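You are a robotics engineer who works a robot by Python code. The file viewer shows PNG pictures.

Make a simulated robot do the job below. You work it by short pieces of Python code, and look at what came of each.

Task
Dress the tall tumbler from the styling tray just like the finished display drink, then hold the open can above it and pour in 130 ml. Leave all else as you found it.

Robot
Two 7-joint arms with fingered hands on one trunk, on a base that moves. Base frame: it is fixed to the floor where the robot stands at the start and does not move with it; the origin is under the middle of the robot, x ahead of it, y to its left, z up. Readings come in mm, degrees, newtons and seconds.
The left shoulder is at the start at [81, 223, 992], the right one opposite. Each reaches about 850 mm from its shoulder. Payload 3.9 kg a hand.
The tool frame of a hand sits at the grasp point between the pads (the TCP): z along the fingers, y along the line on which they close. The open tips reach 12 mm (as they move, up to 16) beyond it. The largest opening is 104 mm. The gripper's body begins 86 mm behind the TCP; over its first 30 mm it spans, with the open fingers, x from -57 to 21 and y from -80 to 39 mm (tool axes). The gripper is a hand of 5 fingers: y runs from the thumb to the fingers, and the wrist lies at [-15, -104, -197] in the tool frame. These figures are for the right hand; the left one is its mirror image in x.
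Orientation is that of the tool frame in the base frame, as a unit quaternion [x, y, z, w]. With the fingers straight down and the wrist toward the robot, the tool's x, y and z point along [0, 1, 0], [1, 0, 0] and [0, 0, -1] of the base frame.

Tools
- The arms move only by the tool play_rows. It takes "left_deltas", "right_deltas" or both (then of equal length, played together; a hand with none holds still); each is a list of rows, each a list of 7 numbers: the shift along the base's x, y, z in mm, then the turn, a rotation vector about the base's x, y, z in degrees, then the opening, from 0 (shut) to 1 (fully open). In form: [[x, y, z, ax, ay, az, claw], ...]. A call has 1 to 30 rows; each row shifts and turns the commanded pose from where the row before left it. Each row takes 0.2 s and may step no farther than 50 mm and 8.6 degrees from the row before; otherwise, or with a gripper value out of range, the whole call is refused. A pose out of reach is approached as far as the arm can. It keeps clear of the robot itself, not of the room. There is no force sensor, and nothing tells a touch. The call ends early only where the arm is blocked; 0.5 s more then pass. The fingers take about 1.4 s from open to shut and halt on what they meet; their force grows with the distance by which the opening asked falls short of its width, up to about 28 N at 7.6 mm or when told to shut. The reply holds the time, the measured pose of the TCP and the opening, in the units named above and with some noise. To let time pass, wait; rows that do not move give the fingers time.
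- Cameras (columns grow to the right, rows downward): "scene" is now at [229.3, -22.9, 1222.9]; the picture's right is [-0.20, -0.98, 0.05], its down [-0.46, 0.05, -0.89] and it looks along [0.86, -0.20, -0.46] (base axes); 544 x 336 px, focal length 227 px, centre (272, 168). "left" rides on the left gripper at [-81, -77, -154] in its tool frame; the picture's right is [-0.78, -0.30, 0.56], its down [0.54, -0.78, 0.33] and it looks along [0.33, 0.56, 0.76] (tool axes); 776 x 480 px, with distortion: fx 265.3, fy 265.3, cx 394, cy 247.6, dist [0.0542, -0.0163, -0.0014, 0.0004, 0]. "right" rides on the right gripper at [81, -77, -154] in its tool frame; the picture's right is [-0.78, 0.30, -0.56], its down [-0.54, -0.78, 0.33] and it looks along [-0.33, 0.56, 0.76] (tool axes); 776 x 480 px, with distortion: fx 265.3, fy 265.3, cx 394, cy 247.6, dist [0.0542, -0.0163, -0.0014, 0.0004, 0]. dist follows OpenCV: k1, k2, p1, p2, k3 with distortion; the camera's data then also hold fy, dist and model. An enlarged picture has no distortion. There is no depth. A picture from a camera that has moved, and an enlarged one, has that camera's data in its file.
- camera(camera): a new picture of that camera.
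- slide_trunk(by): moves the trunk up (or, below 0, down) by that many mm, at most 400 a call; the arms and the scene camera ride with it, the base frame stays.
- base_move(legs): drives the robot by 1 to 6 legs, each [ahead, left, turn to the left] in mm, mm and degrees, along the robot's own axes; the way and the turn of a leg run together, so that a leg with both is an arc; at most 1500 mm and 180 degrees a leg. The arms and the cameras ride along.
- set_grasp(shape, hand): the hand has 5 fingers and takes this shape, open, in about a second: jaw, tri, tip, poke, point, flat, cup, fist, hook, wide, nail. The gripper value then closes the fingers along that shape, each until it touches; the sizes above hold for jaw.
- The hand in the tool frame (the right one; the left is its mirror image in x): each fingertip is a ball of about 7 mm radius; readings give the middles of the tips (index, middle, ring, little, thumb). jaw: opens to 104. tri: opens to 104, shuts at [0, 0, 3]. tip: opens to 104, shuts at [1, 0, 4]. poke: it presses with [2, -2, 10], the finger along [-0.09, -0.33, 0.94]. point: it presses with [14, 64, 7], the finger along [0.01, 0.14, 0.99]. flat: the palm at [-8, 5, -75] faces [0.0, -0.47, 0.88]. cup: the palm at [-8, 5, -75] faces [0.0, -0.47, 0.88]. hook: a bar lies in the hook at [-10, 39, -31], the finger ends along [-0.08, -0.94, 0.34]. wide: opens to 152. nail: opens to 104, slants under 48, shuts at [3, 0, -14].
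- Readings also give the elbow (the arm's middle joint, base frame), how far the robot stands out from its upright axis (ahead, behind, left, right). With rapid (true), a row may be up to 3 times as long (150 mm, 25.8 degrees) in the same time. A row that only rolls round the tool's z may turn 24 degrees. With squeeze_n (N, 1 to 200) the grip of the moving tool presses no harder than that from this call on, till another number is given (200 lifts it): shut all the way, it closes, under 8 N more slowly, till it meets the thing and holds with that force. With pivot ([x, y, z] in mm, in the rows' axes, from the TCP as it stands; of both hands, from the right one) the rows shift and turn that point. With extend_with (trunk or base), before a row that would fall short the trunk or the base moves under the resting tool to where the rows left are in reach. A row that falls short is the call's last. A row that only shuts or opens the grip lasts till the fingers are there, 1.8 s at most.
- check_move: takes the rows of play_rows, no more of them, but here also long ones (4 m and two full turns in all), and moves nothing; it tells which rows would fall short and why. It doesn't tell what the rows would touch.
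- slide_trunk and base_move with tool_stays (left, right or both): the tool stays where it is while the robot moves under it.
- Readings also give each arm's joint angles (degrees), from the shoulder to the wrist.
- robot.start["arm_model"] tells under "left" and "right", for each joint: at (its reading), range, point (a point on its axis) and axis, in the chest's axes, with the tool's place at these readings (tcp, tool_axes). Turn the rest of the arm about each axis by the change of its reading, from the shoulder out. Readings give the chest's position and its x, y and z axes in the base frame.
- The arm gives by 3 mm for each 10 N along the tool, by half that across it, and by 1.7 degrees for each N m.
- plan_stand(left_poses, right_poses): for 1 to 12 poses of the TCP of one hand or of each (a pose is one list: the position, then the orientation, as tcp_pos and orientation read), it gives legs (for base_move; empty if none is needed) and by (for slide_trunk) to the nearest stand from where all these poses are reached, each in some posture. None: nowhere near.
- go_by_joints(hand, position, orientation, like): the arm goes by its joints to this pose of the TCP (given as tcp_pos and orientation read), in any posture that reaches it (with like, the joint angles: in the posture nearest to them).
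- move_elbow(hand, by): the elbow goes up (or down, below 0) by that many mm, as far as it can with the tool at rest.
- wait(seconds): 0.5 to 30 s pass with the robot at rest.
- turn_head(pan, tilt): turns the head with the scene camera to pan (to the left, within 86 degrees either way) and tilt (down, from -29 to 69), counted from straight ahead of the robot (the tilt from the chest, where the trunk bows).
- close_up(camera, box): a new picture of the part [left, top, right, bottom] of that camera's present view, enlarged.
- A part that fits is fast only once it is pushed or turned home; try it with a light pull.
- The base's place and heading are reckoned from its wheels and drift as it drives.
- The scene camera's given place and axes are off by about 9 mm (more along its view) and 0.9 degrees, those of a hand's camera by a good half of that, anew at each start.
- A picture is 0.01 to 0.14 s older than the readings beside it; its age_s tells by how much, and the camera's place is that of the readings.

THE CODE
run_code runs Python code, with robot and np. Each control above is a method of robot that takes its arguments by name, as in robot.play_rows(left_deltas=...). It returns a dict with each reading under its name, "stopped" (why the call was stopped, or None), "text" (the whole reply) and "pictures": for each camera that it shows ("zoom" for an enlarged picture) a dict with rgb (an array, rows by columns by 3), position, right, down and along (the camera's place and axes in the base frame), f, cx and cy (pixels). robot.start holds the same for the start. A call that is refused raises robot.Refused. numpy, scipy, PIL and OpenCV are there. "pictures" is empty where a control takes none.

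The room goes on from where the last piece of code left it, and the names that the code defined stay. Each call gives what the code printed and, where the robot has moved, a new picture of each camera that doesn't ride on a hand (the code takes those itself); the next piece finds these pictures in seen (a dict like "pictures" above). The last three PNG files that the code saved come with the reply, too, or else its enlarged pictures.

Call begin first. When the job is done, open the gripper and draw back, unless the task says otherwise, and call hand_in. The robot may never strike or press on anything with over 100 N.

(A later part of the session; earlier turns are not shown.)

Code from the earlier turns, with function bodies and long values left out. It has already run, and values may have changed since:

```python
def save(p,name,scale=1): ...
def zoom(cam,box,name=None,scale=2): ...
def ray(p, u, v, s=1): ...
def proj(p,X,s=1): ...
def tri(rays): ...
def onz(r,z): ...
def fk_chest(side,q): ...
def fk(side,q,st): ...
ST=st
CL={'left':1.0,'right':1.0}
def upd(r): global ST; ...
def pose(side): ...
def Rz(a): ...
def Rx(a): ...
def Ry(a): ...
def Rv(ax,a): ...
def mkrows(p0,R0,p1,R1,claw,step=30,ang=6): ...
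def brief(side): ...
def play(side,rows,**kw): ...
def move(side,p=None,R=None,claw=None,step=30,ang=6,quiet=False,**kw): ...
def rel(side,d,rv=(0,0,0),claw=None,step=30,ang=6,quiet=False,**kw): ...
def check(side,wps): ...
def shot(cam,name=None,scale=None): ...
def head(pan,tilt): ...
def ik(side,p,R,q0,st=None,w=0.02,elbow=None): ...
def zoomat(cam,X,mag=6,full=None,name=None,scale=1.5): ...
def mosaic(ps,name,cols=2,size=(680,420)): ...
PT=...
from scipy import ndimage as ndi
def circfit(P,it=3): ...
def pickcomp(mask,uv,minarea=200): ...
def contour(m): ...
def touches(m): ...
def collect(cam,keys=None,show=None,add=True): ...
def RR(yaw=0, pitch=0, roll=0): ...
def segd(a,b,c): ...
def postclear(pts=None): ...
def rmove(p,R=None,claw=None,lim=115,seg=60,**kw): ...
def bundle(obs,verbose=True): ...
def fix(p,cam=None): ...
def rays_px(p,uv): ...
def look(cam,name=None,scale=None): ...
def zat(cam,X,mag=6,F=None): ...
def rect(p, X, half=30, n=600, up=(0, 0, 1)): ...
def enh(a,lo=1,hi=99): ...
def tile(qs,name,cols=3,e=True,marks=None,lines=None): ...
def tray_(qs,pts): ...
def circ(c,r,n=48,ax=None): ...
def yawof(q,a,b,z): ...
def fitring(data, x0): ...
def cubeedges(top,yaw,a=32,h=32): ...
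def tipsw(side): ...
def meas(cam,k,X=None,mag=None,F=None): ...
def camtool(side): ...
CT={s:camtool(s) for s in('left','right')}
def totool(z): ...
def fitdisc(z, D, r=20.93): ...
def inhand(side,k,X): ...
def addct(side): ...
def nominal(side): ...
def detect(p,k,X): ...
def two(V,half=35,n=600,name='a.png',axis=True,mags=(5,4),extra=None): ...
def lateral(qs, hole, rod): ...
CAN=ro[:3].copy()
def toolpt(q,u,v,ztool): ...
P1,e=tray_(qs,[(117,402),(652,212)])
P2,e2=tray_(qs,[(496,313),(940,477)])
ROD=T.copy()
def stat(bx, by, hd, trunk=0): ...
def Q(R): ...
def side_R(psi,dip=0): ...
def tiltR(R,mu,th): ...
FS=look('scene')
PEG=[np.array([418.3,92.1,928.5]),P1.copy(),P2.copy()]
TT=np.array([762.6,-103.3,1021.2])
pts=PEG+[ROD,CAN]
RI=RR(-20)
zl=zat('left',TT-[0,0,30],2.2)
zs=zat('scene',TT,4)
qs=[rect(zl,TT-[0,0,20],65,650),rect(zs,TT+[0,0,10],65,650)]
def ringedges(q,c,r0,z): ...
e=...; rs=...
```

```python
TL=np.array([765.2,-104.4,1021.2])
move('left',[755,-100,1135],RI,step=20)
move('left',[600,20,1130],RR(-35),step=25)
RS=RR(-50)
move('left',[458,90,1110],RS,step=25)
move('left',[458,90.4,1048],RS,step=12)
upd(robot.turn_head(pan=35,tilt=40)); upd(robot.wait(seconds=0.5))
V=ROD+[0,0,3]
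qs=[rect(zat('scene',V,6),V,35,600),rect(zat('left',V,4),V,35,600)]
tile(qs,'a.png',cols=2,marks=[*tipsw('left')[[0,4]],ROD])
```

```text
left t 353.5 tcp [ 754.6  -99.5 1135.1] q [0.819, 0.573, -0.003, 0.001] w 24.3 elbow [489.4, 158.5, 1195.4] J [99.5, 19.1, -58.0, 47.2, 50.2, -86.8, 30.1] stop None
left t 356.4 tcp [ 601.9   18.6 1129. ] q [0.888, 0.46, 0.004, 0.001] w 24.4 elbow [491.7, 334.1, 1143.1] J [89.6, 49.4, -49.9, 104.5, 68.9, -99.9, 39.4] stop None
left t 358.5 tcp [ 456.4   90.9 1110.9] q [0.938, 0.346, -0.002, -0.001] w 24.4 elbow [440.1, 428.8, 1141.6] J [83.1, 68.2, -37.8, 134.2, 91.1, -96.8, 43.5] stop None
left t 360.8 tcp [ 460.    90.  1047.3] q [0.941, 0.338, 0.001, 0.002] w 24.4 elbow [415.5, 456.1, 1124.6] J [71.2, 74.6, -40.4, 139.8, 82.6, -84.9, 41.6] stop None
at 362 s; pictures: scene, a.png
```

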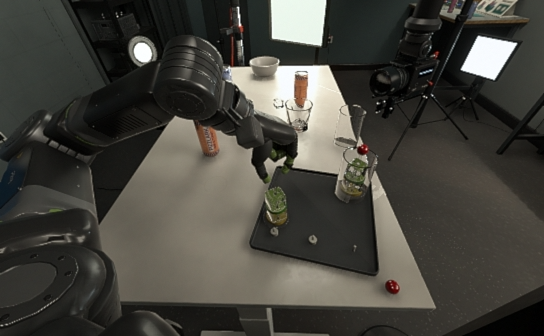

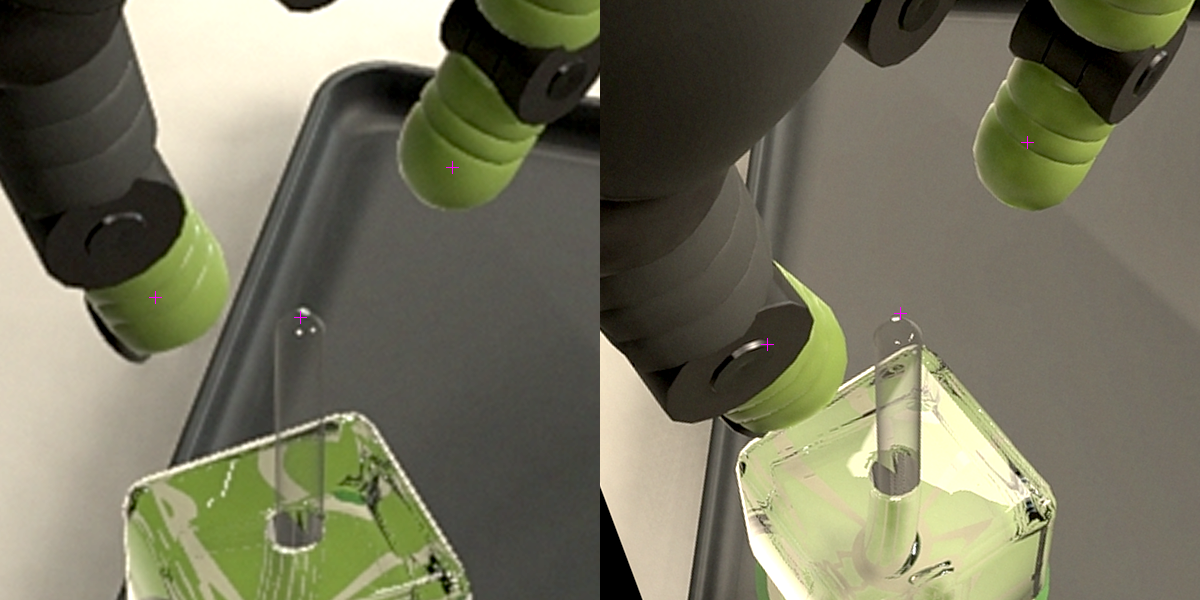

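```python
FL=look('left'); rays=[]
for k in ('cherry','dch'):
    try:
        z,D=meas('left',k,F=FL)
        if D: print(k,D['r'],D['e']); rays.append((PT[k],D['d']))
    except Exception as ex: print(k,'no')
qp=[rect(zat('left',P,6,FL),P,15,350) for P in PEG]
tile(qp,'a.png',cols=3,marks=PEG)
rodray=ray(qs[1],298,325); rodS=ray(qs[0],301,317); print(tri([rodray,rodS]),onz(rodS,1030.3))
```

```text
cherry 11.428845181258966 0.11721429111989144
dch 11.664897012156947 0.30138581540768816
(array([ 454.9,   90.7, 1033.9]), array([0.5, 0.5])) [ 458.7   90.7 1030.3]
at 362 s; pictures: a.png
```

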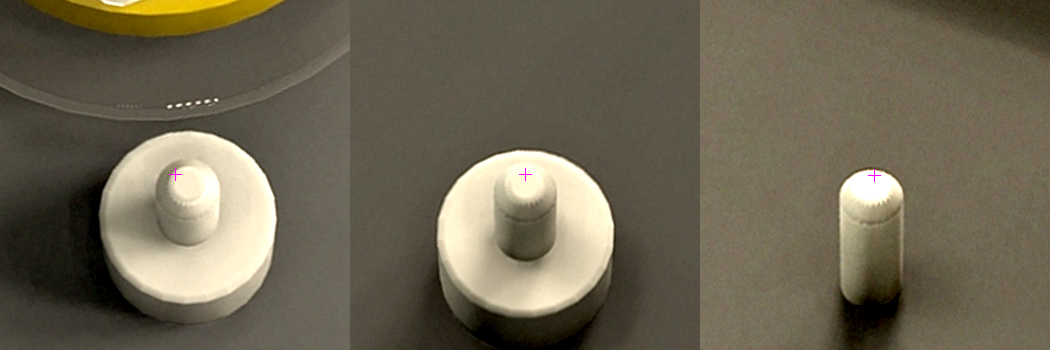

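```python
rays+= [(PEG[0],ray(qp[0],187,184)[1]),(PEG[1],ray(qp[1],526-350,182)[1]),(PEG[2],ray(qp[2],871-700,184)[1]),(np.array([458.3,90.6,1030.4]),rodray[1])]
Cpos,e=tri(rays); print(Cpos,FL['position'],e)
Rc=np.array([FL['right'],FL['down'],FL['along']]).T
dist=np.linalg.norm(np.array([458.3,90.6,1030.4])-Cpos)
rt=CT['left'][0]+CT['left'][1]@Rc.T@(rodray[1]*dist); print('rod tip in tool',rt)
p,R=pose('left')
rel('left',R@[rt[0]+0.5,rt[1]+0.5,0]+[0,0,-(rt[2]-3.5+16)],step=5)
play('left',[[0,0,0,0,0,0,0.14]]); upd(robot.wait(seconds=0.5)); print(ST['left_grip_width'],ST['left_fingertips'])
V=ROD+[0,0,-12]
qs=[rect(zat('scene',V,6),V,30,600),rect(zat('left',V,4),V,30,600)]
tile(qs,'a.png',cols=2,marks=[*tipsw('left')[[0,4]]])
```

```text
[ 350.   100.1 1201.5] [ 350.2   99.6 1199. ] [0.7 0.4 0.7 0.1 0.3 0.8]
rod tip in tool [-0.2 -0.9 18.4]
left t 364.1 tcp [ 458.7   89.7 1018.3] q [0.941, 0.338, 0.001, 0.002] w 24.4 elbow [407.5, 468.4, 1120.7] J [65.7, 77.1, -42.6, 141.8, 77.5, -79.4, 41.9] stop None
12.9 [[0.1, 15.7, 5.2], [9.1, -4.4, -47.4], [25.1, -6.5, -56.2], [37.2, -8.2, -62.4], [0.2, -15.9, 3.3]]
at 366 s; pictures: scene, a.png
```

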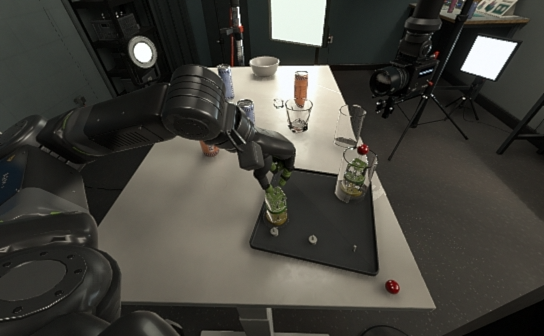

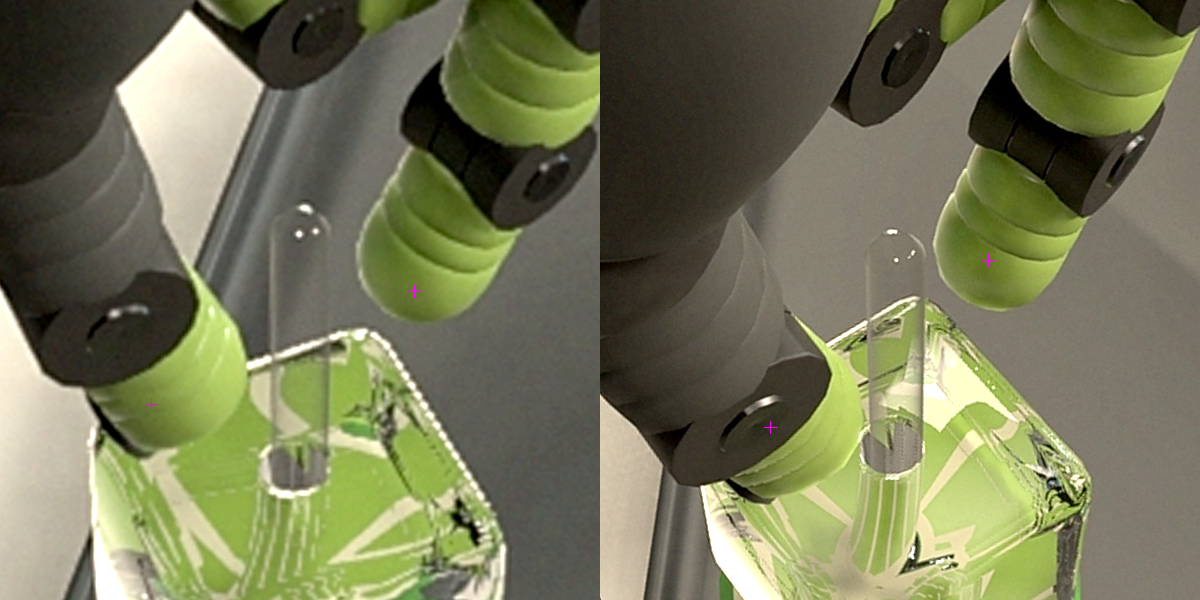

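```python
play('left',[[0,0,0,0,0,0,0.0]],squeeze_n=15); upd(robot.wait(seconds=0.5)); brief('left'); print(ST['left_fingertips'])
V=ROD+[0,0,-12]
qa=[rect(zat('scene',V,6),V,30,450),rect(zat('left',V,4),V,30,450),rect(zat('scene',ROD-[0,0,60],3),ROD-[0,0,60],80,450)]
rel('left',[0,0,9],step=3); upd(robot.wait(seconds=1.5)); print(ST['left_fingertips'],ST['left_grip_width'])
V=V+[0,0,9]
qb=[rect(zat('scene',V,6),V,30,450),rect(zat('left',V,4),V,30,450),rect(zat('scene',ROD-[0,0,60],3),ROD-[0,0,60],80,450)]
tile(qa+qb,'a.png',cols=3)
```

```text
left t 367.6 tcp [ 458.3   92.2 1015.4] q [0.941, 0.338, 0.001, 0.002] w 0.2 elbow [405.4, 469.4, 1121.0] J [65.6, 77.4, -42.6, 141.9, 77.5, -79.1, 41.8] stop None
[[-2.1, -2.5, 0.6], [9.1, -2.7, -58.3], [24.8, -5.7, -65.1], [35.9, -6.9, -70.2], [5.0, -0.6, 0.0]]
left t 368.6 tcp [ 458.3   90.9 1026.9] q [0.941, 0.338, 0.001, 0.002] w 0.2 elbow [407.3, 464.2, 1120.7] J [67.1, 76.6, -41.7, 141.4, 79.1, -80.8, 41.8] stop None
[[-2.1, -2.5, 0.6], [8.7, -1.9, -58.7], [26.1, -4.4, -66.5], [36.0, -5.4, -70.4], [5.0, -0.6, 0.0]] 0.2
at 370 s; pictures: scene, a.png
```

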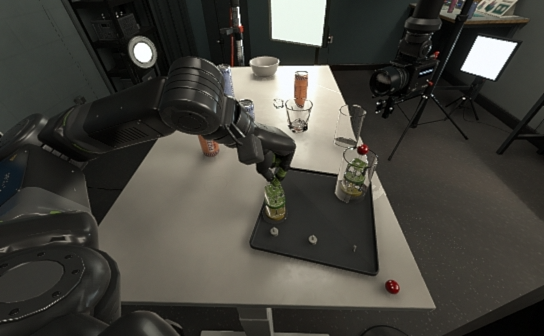

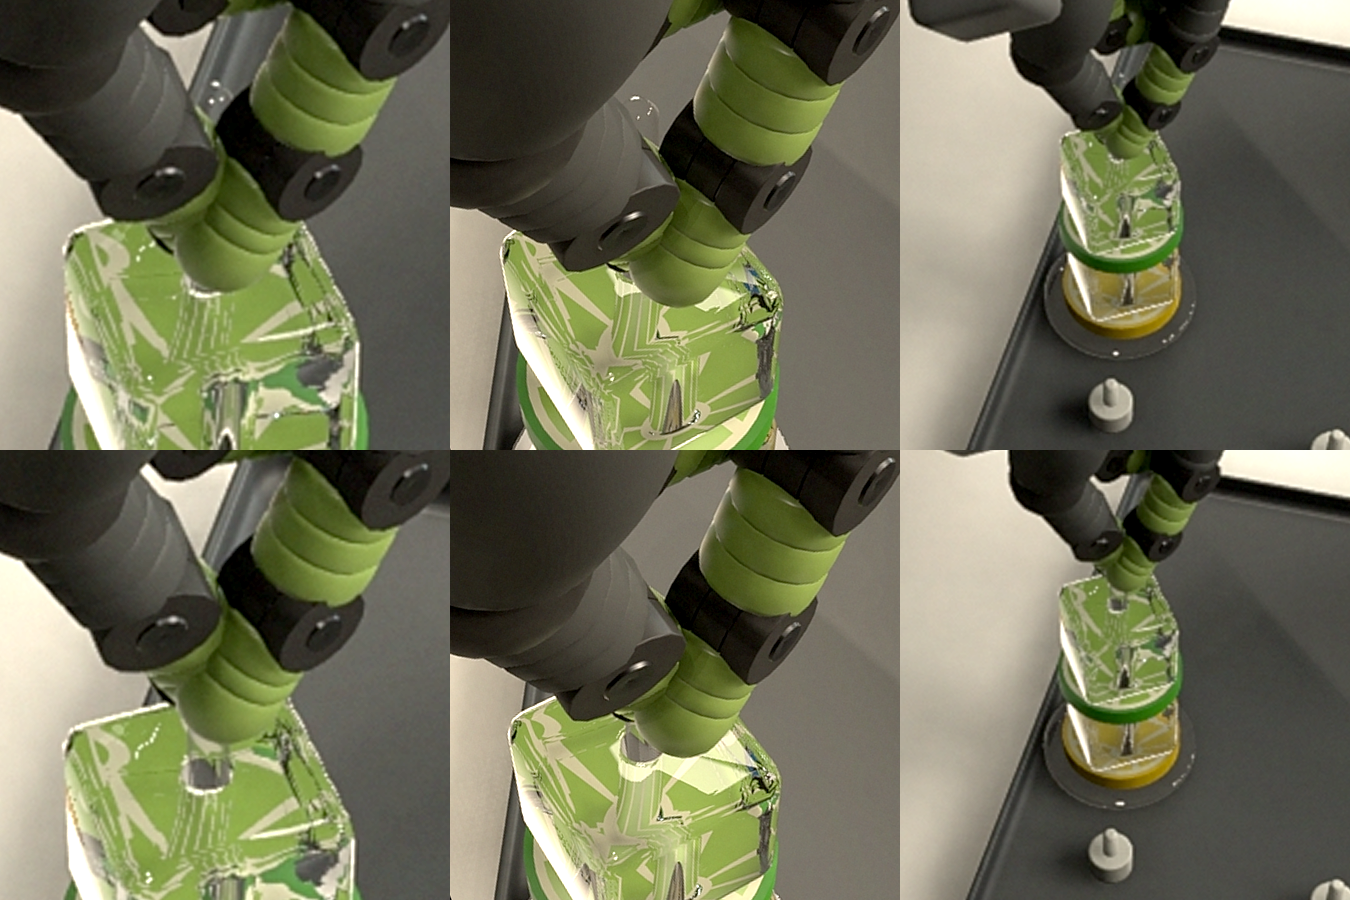

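```python
rel('left',[0,0,8],step=4)
play('left',[[0,0,0,0,0,0,0.22]],squeeze_n=200); upd(robot.wait(seconds=0.5))
rel('left',[0,0,12],step=6); upd(robot.wait(seconds=0.5))
V=ROD+[5,4,3]
qs=[rect(zat('scene',V,6),V,35,600),rect(zat('left',V,4),V,35,600)]
tile(qs,'a.png',cols=2,marks=[*tipsw('left')[[0,4]],ROD]); print(ST['left_fingertips'])
```

```text
left t 370.9 tcp [ 459.1   91.4 1033.9] q [0.941, 0.338, 0.001, 0.002] w 0.2 elbow [409.4, 462.4, 1124.3] J [68.4, 75.8, -41.1, 140.8, 80.4, -82.4, 41.7] stop None
left t 373.3 tcp [ 457.6   90.4 1045.5] q [0.941, 0.338, 0.001, 0.002] w 21.4 elbow [414.7, 461.6, 1123.5] J [70.4, 74.8, -40.0, 140.0, 82.4, -84.7, 41.6] stop None
[[-0.6, 19.3, 4.1], [7.7, -2.7, -47.3], [23.8, -7.2, -55.8], [35.9, -7.5, -62.0], [0.0, -18.7, 2.4]]
at 374 s; pictures: scene, a.png
```

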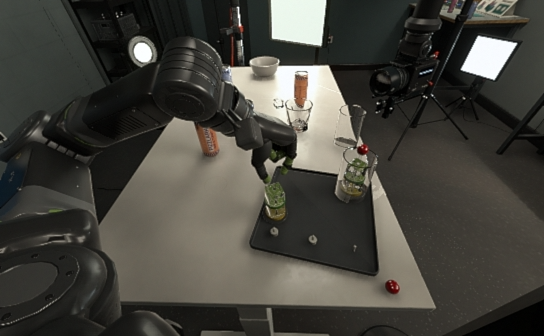

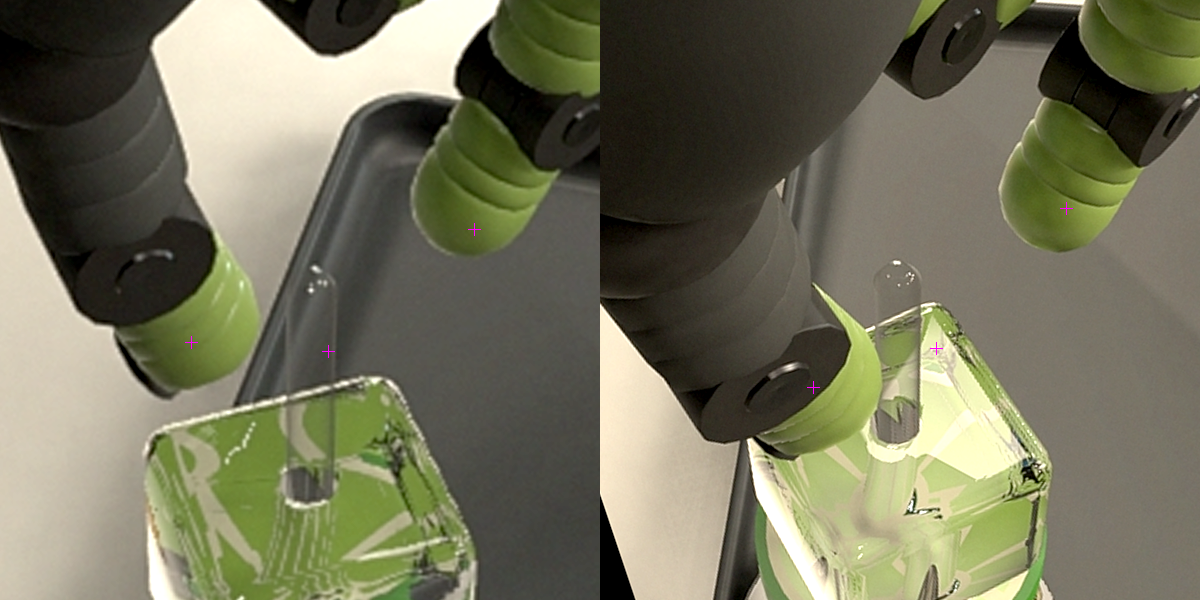

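```python
def campos(F=None):
    # true position of the left camera from the two cherries and the pegs' offsets measured before
    F=F or look('left'); rays=[]
    for k in ('cherry','dch'):
        z,D=meas('left',k,F=F)
        if D and D['e']<0.5: rays.append((PT[k],D['d']))
    return F,rays
ROD2=onz(ray(qs[0],313,274),1030.4); print(ROD2)
rr=ray(qs[1],897,270)
F,rays=campos(); rays.append((ROD2,rr[1])); Cpos,e=tri(rays); print(Cpos,F['position'],e)
Rc=np.array([F['right'],F['down'],F['along']]).T
rt=CT['left'][0]+CT['left'][1]@Rc.T@(rr[1]*np.linalg.norm(ROD2-Cpos)); print('rod tip in tool',rt)
V=ROD2-[0,0,65]
q=rect(zat('scene',V,3),V,80,700)
tile([q],'a.png',cols=1,lines=[np.array([ROD2+[0,0,h] for h in np.arange(-124,1,4.)]),circ(ROD2-[0,0,120],30)])
```

```text
[ 471.    94.2 1030.4]
[ 340.4  142.9 1221.2] [ 349.7  100.3 1198.8] [22.8 25.2 36.7]
rod tip in tool [-35.2  68.2  29.3]
at 374 s; pictures: a.png
```

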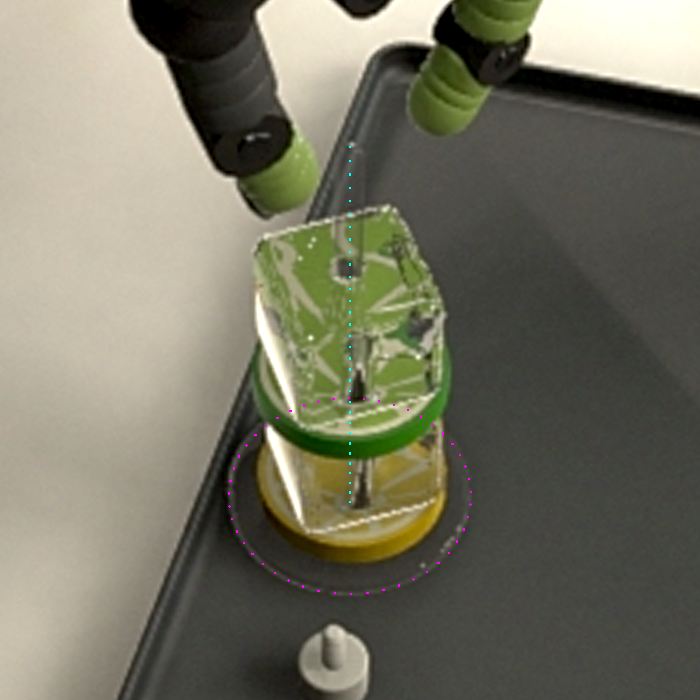

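```python
rr=ray(qs[1],297,270)
rays=rays[:2]+[(ROD2,rr[1])]; Cpos,e=tri(rays); print(Cpos,F['position'],e)
rt=CT['left'][0]+CT['left'][1]@Rc.T@(rr[1]*np.linalg.norm(ROD2-Cpos)); print('rod tip in tool',rt)
p,R=pose('left')
rel('left',R@[rt[0]+1.2,rt[1]+0.3,0],step=5)
rel('left',[0,0,-(rt[2]-3.5+16)],step=5)
V=ROD2+[0,0,-12]; ims=[]; iml=[]
for c in (0.16,0.11,0.075):
    play('left',[[0,0,0,0,0,0,c]]); upd(robot.wait(seconds=0.5)); print(c,ST['left_grip_width'],[ST['left_fingertips'][j] for j in (0,4)])
    ims.append(rect(zat('scene',V,6),V,25,450)); iml.append(rect(zat('left',V,4),V,25,450))
tile(ims+iml,'a.png',cols=3,marks=[ROD2])
```

```text
[ 349.2  100.3 1200.5] [ 349.7  100.3 1198.8] [0.6 0.1 0.6]
rod tip in tool [11.5  5.2 17.7]
left t 374.8 tcp [ 473.5   94.4 1046.1] q [0.941, 0.338, 0.002, 0.002] w 21.4 elbow [410.7, 464.1, 1127.8] J [69.4, 75.8, -40.0, 137.7, 82.5, -83.1, 38.6] stop None
left t 376.6 tcp [ 472.1   94.3 1016.8] q [0.941, 0.338, 0.001, 0.002] w 21.4 elbow [401.0, 473.3, 1122.9] J [64.4, 78.1, -42.2, 139.5, 77.7, -77.8, 38.9] stop None
0.16 19.0 [[-1.3, 14.9, 3.2], [-0.1, -17.5, 3.2]]
0.11 10.9 [[-1.6, 9.8, 2.3], [-1.0, -9.7, 2.4]]
0.075 9.3 [[-0.5, 8.8, 3.0], [-0.9, -8.7, 2.0]]
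at 381 s; pictures: scene, a.png
```

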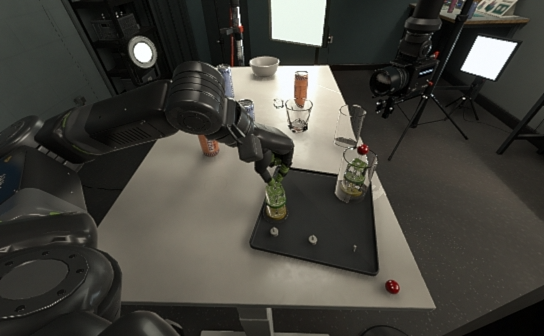

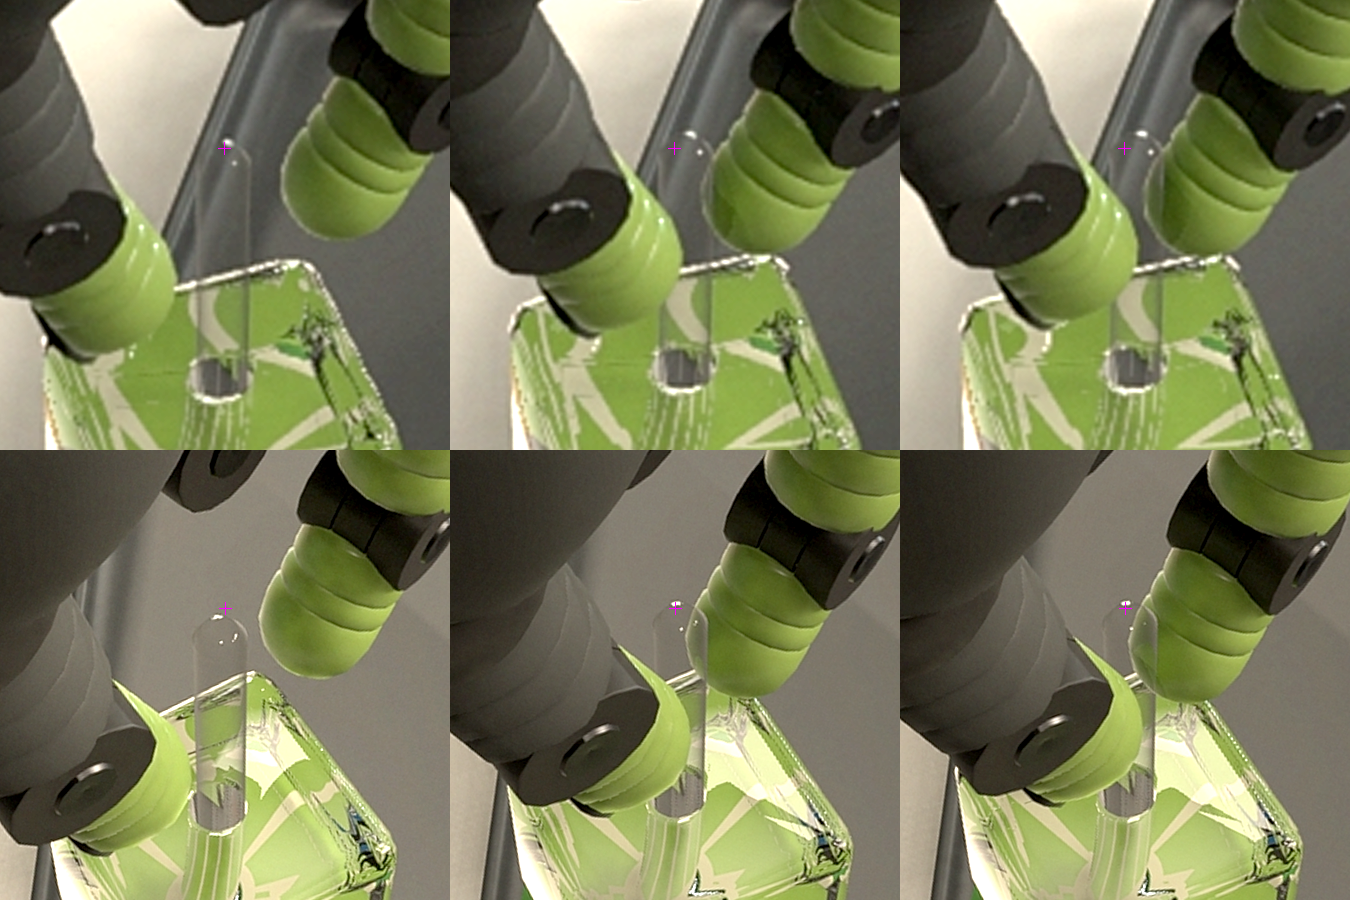

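```python
V=ROD2+[0,0,-12]; W=ROD2-[0,0,60]
qa=[rect(zat('scene',W,3),W,80,450)]
rel('left',[0,0,8],step=2); print([ST['left_fingertips'][j] for j in (0,4)],ST['left_grip_width'])
qa+=[rect(zat('scene',W,3),W,80,450)]; qb=[iml[-1],rect(zat('left',V+[0,0,8],4),V+[0,0,8],25,450)]
upd(robot.wait(seconds=2)); print([ST['left_fingertips'][j] for j in (0,4)],ST['left_grip_width'])
qa+=[rect(zat('scene',W,3),W,80,450)]; qb+=[rect(zat('left',V+[0,0,8],4),V+[0,0,8],25,450)]
tile(qa+qb,'a.png',cols=3)
```

```text
left t 382.2 tcp [ 472.1   96.3 1025. ] q [0.941, 0.338, 0.002, 0.002] w 2.8 elbow [403.4, 472.4, 1123.0] J [65.4, 77.9, -41.4, 139.2, 79.1, -78.9, 38.7] stop None
[[-1.4, 10.2, 4.6], [0.0, -8.6, 3.4]] 2.8
[[-1.4, 10.2, 4.6], [0.0, -8.6, 3.4]] 1.7
at 384 s; pictures: scene, a.png
```

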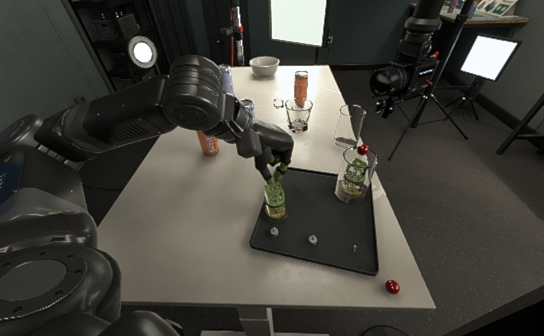

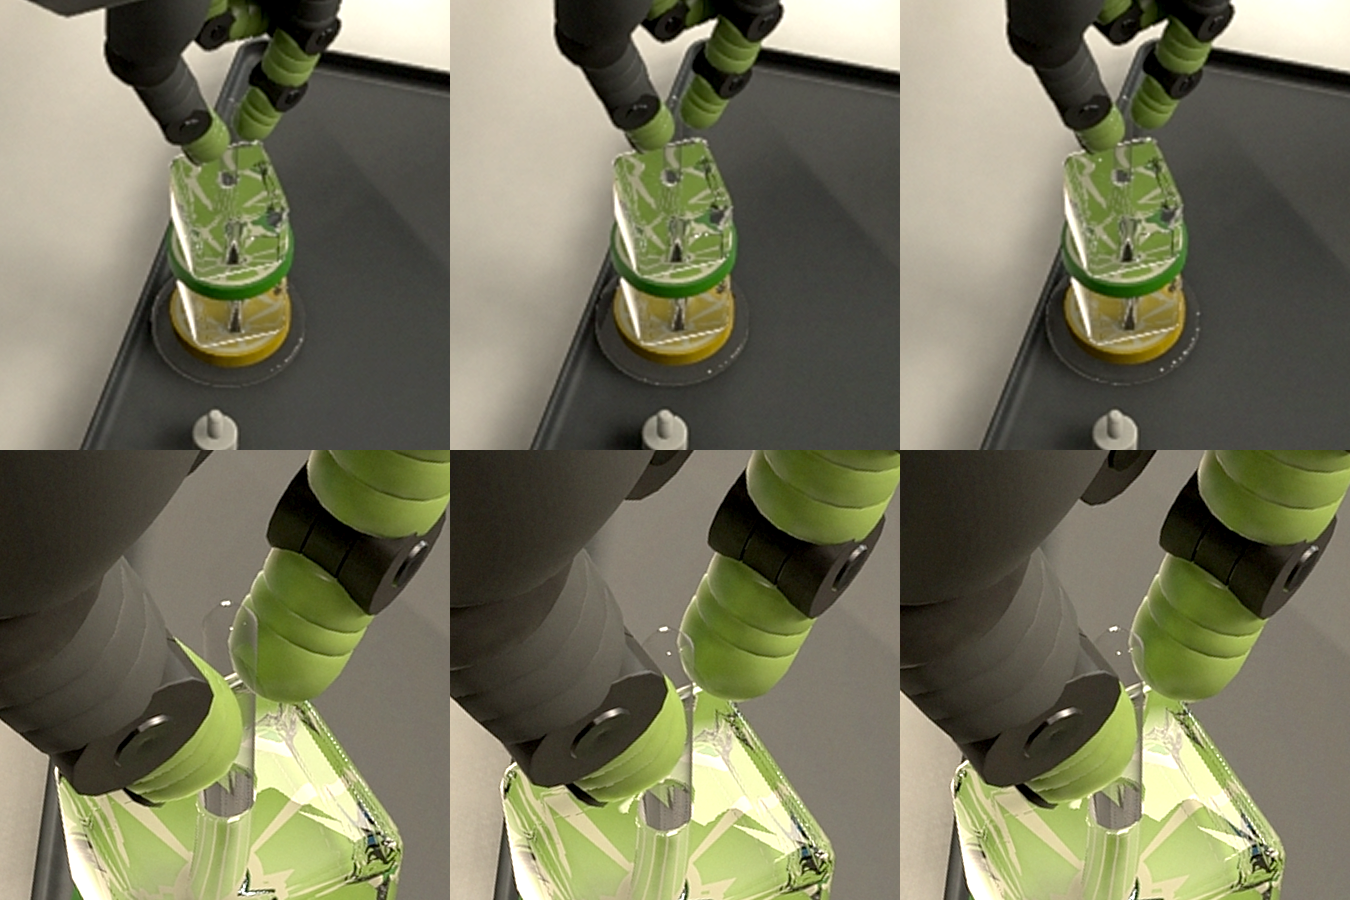

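```python
play('left',[[0,0,0,0,0,0,0.2]]); upd(robot.wait(seconds=0.5))
p,R=pose('left')
rel('left',R@[2.2,0,0]+[0,0,-9],step=3)
play('left',[[0,0,0,0,0,0,0.15]]); upd(robot.wait(seconds=0.5))
V=ROD2+[1,1,-12]
q1=[rect(zat('scene',V,6),V,22,600),rect(zat('left',V,5),V,22,600)]
play('left',[[0,0,0,0,0,0,0.08]]); upd(robot.wait(seconds=0.5)); print(ST['left_grip_width'],[ST['left_fingertips'][j] for j in (0,4)])
q2=[rect(zat('scene',V,6),V,22,600),rect(zat('left',V,5),V,22,600)]
tile(q1+q2,'a.png',cols=2)
```

```text
left t 387.1 tcp [ 473.    96.3 1014.5] q [0.941, 0.337, 0.001, 0.002] w 18.3 elbow [399.7, 477.0, 1123.3] J [63.9, 78.6, -42.1, 139.4, 77.7, -77.1, 38.5] stop None
8.0 [[-0.1, 9.9, 3.6], [0.0, -10.5, 2.0]]
at 390 s; pictures: scene, a.png
```

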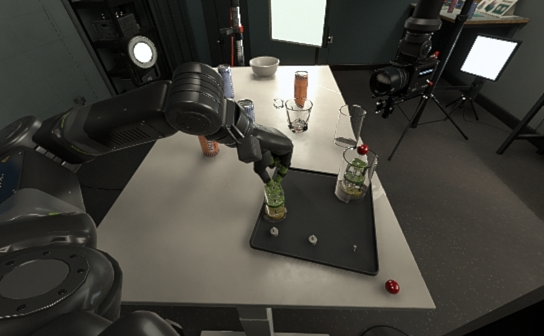

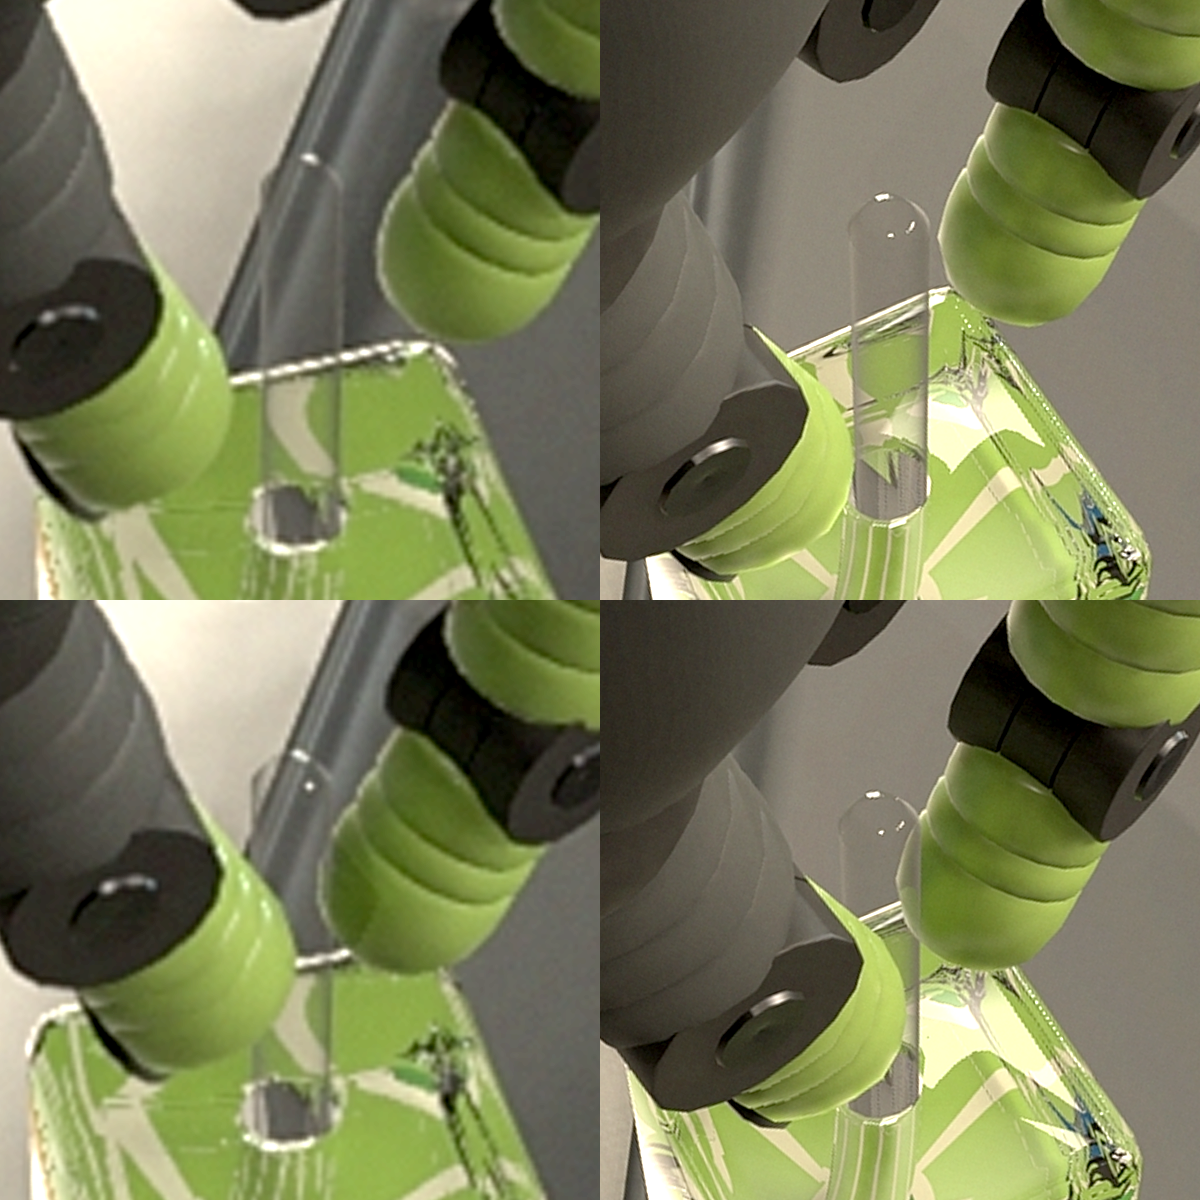

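```python
def trial(dx,dy=0,c=0.07):
    play('left',[[0,0,0,0,0,0,0.17]]); upd(robot.wait(seconds=0.5))
    p,R=pose('left')
    rel('left',R@[dx,dy,0],step=3); upd(robot.wait(seconds=0.5))
    q1=[rect(zat('scene',V,6),V,22,500),rect(zat('left',V,5),V,22,500)]
    play('left',[[0,0,0,0,0,0,c]]); upd(robot.wait(seconds=0.5)); print(ST['left_grip_width'],[ST['left_fingertips'][j] for j in (0,4)])
    q2=[rect(zat('scene',V,6),V,22,500),rect(zat('left',V,5),V,22,500)]
    tile(q1+q2,'a.png',cols=2); return q1,q2
V=ROD2+[2,2,-12]
q1,q2=trial(3.0)
```

```text
left t 392.5 tcp [ 475.7   98.1 1015.9] q [0.941, 0.338, 0.002, 0.002] w 15.1 elbow [397.1, 474.8, 1123.3] J [63.7, 79.1, -42.0, 139.0, 78.0, -76.7, 37.9] stop None
7.1 [[-0.5, 11.3, 4.2], [-0.1, -11.1, 2.6]]
at 395 s; pictures: scene, a.png
```

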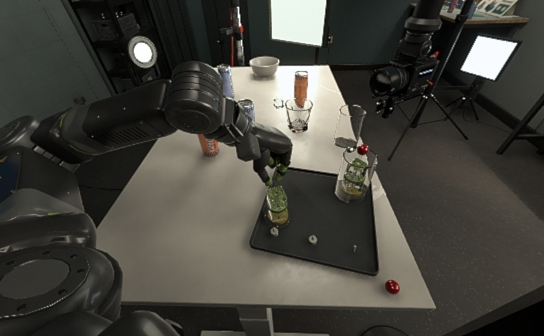

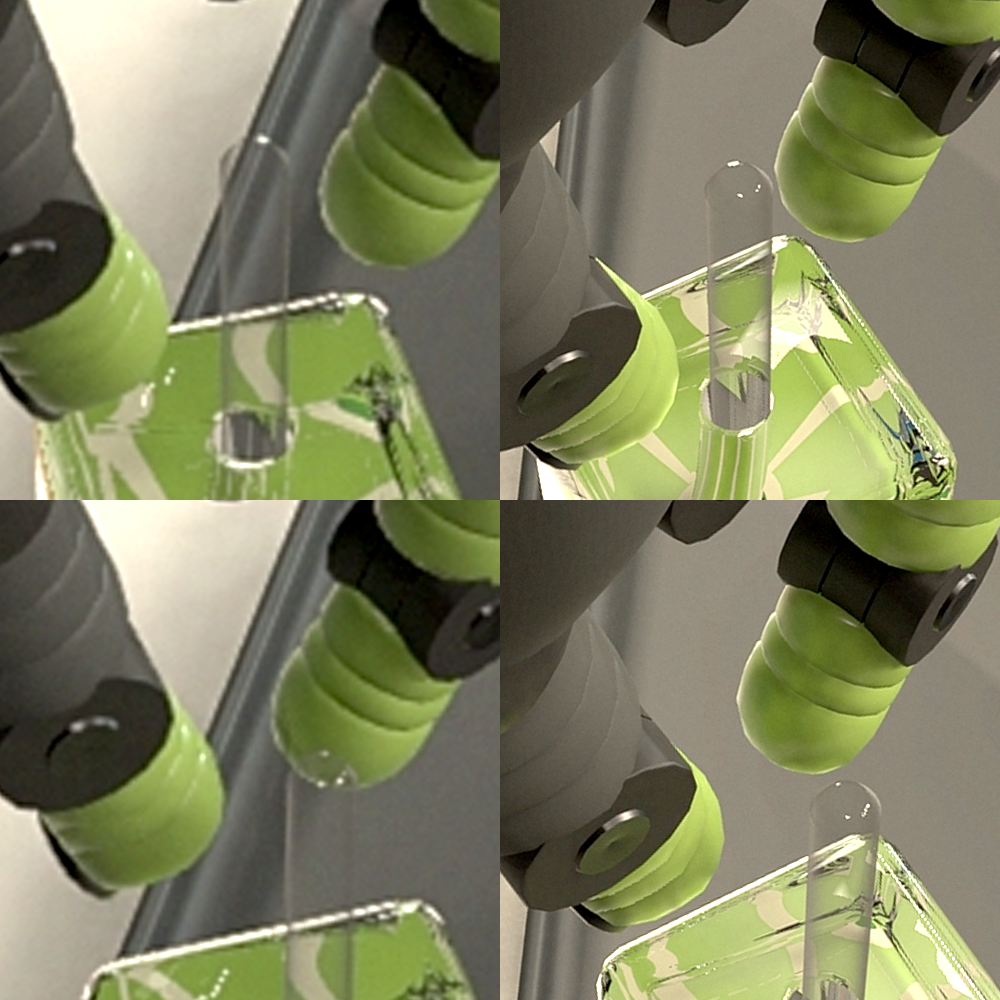

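```python
play('left',[[0,0,0,0,0,0,0.2]]); 
rel('left',[0,0,60],step=8)
upd(robot.set_grasp(shape='tri',hand='left')); CL['left']=1.0
play('left',[[0,0,0,0,0,0,0.22]]); 
move('left',[459,90.5,1047],RS,step=8); upd(robot.wait(seconds=0.5)); print(ST['left_fingertips'])
V=np.array([459,90.5,1033.])
qs=[rect(zat('scene',V,6),V,35,600),rect(zat('left',V,4),V,35,600)]
tile(qs,'a.png',cols=2,marks=[*tipsw('left')[[0,1,4]],V-[0,0,2.6]])
```

```text
left t 397.4 tcp [ 476.    97.4 1074.9] q [0.941, 0.338, 0.002, 0.002] w 20.5 elbow [418.0, 453.3, 1129.6] J [74.1, 74.0, -38.6, 134.9, 86.4, -87.6, 37.4] stop None
left t 402.0 tcp [ 459.6   91.3 1047. ] q [0.94, 0.342, -0.001, -0.002] w 20.9 elbow [417.4, 456.0, 1123.8] J [70.8, 74.2, -40.5, 139.6, 82.4, -85.6, 42.0] stop None
[[-8.4, 17.6, 3.5], [9.2, 18.3, 4.8], [25.3, -7.6, -54.2], [36.6, -8.4, -61.5], [-0.3, -18.8, 2.9]]
at 403 s; pictures: scene, a.png
```

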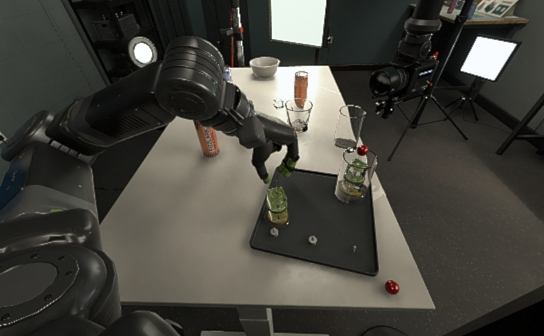

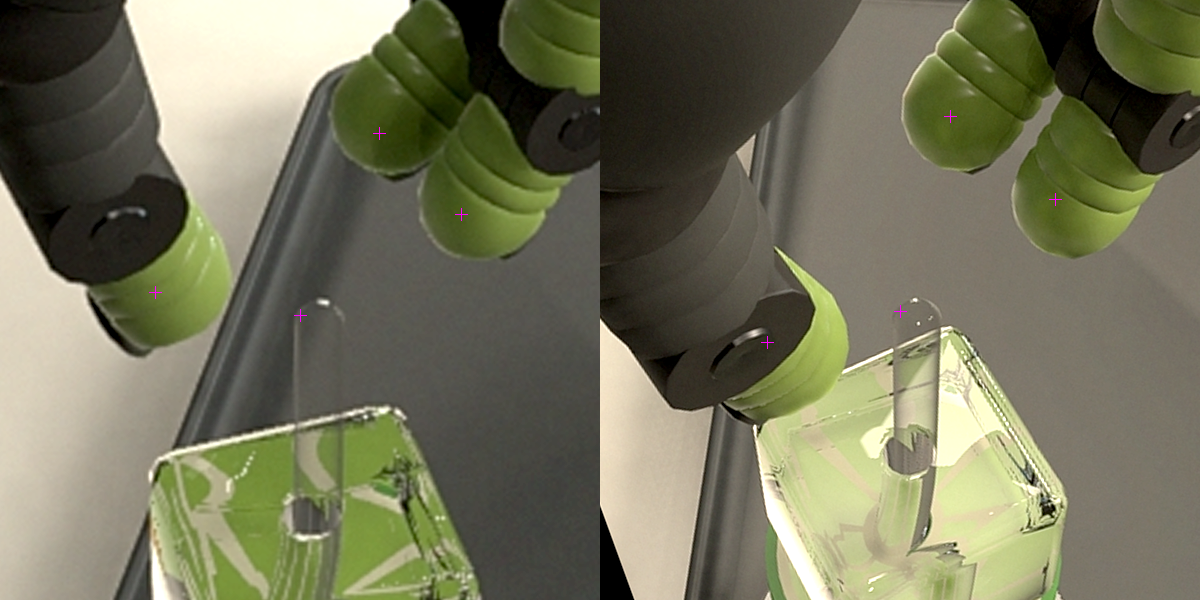

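```python
def rodintool(qs,ps,pl):
    X=onz(ray(qs[0],*ps),1030.4); rr=ray(qs[1],pl[0]-600,pl[1])
    F,rays=campos(); rays.append((X,rr[1])); Cpos,e=tri(rays); print(X,Cpos-F['position'],e)
    Rc=np.array([F['right'],F['down'],F['along']]).T
    return X,CT['left'][0]+CT['left'][1]@Rc.T@(rr[1]*np.linalg.norm(X-Cpos))
ROD2,rt=rodintool(qs,(319,307),(917,308)); print(rt)
p,R=pose('left')
rel('left',R@[rt[0]+0.2,rt[1]-2.5,0],step=5)
rel('left',[0,0,-(rt[2]-3.5+16)],step=5); upd(robot.wait(seconds=0.5))
V=ROD2+[0,0,-12]
q1=[rect(zat('scene',V,6),V,25,500),rect(zat('left',V,5),V,25,500)]
play('left',[[0,0,0,0,0,0,0.13]],squeeze_n=6); upd(robot.wait(seconds=0.5)); print(ST['left_grip_width'],[ST['left_fingertips'][j] for j in (0,1,4)])
q2=[rect(zat('scene',V,6),V,25,500),rect(zat('left',V,5),V,25,500)]
tile(q1+q2,'a.png',cols=2)
```

```text
[ 460.6   88.4 1030.4] [0.1 0.3 1.3] [0.5 0.1 0.4]
[-0.7  3.  18.5]
left t 402.8 tcp [ 459.7   91.3 1047.1] q [0.94, 0.342, -0.001, -0.002] w 20.9 elbow [417.4, 456.0, 1123.8] J [70.8, 74.1, -40.4, 139.5, 82.4, -85.6, 42.0] stop None
left t 404.6 tcp [ 457.5   91.6 1016.3] q [0.94, 0.342, -0.001, -0.002] w 20.9 elbow [406.6, 467.6, 1119.8] J [65.4, 76.4, -42.6, 141.6, 77.2, -80.3, 42.5] stop None
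10.2 [[-7.7, 14.1, 4.2], [9.4, 13.6, 3.9], [0.4, -13.9, 3.0]]
at 407 s; pictures: scene, a.png
```

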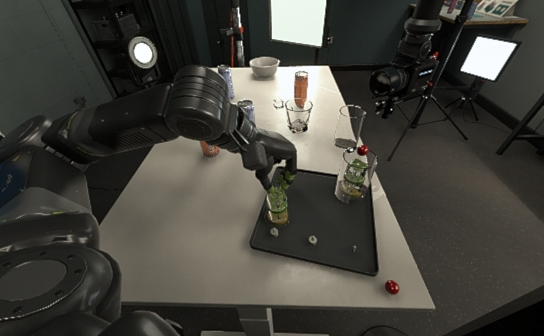

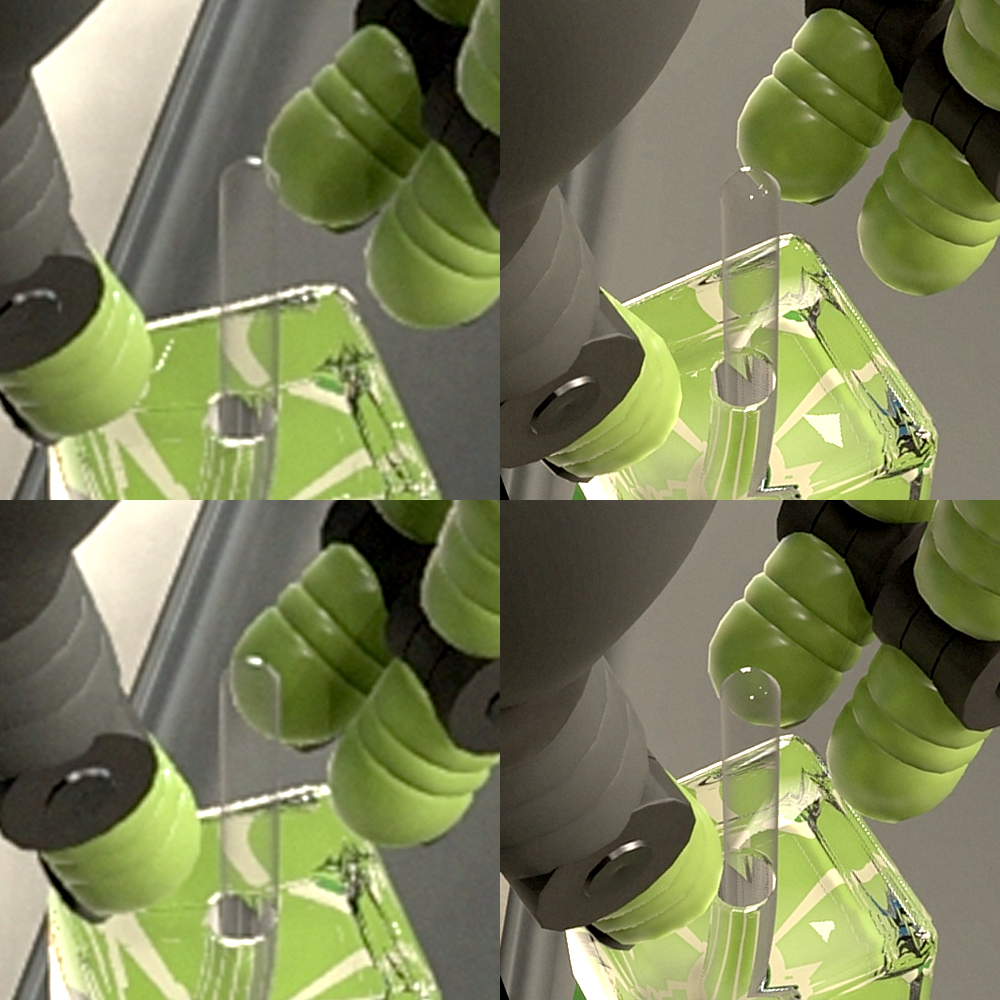

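```python
play('left',[[0,0,0,0,0,0,0.04]],squeeze_n=6); upd(robot.wait(seconds=0.5)); print(ST['left_grip_width'],[ST['left_fingertips'][j] for j in (0,1,4)])
q2=[rect(zat('scene',V,6),V,25,600),rect(zat('left',V,5),V,25,600)]
tile(q2,'a.png',cols=2,marks=[ROD2])
```

```text
5.7 [[-8.7, 8.7, 3.6], [8.9, 9.7, 3.9], [0.0, -10.4, 2.6]]
at 408 s; pictures: scene, a.png
```

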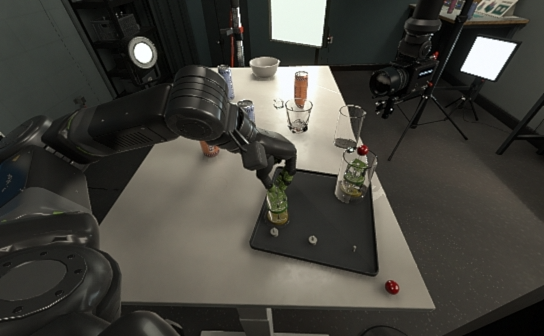

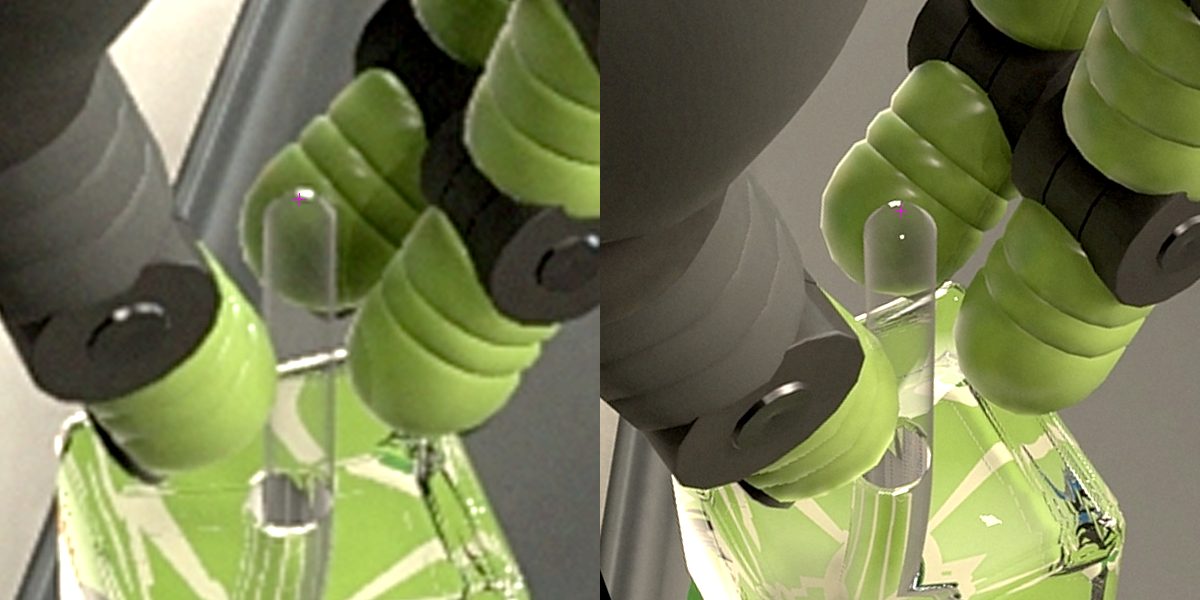

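```python
play('left',[[0,0,0,0,0,0,0.0]],squeeze_n=6); upd(robot.wait(seconds=0.5)); print(ST['left_grip_width'],[ST['left_fingertips'][j] for j in (0,1,4)])
q2=[rect(zat('scene',V,6),V,25,600),rect(zat('left',V,5),V,25,600)]
tile(q2,'a.png',cols=2,marks=[ROD2])
```

```text
0.2 [[-9.0, 4.5, 2.5], [8.3, 4.4, 3.4], [0.0, -5.3, 1.3]]
at 410 s; pictures: scene, a.png
```

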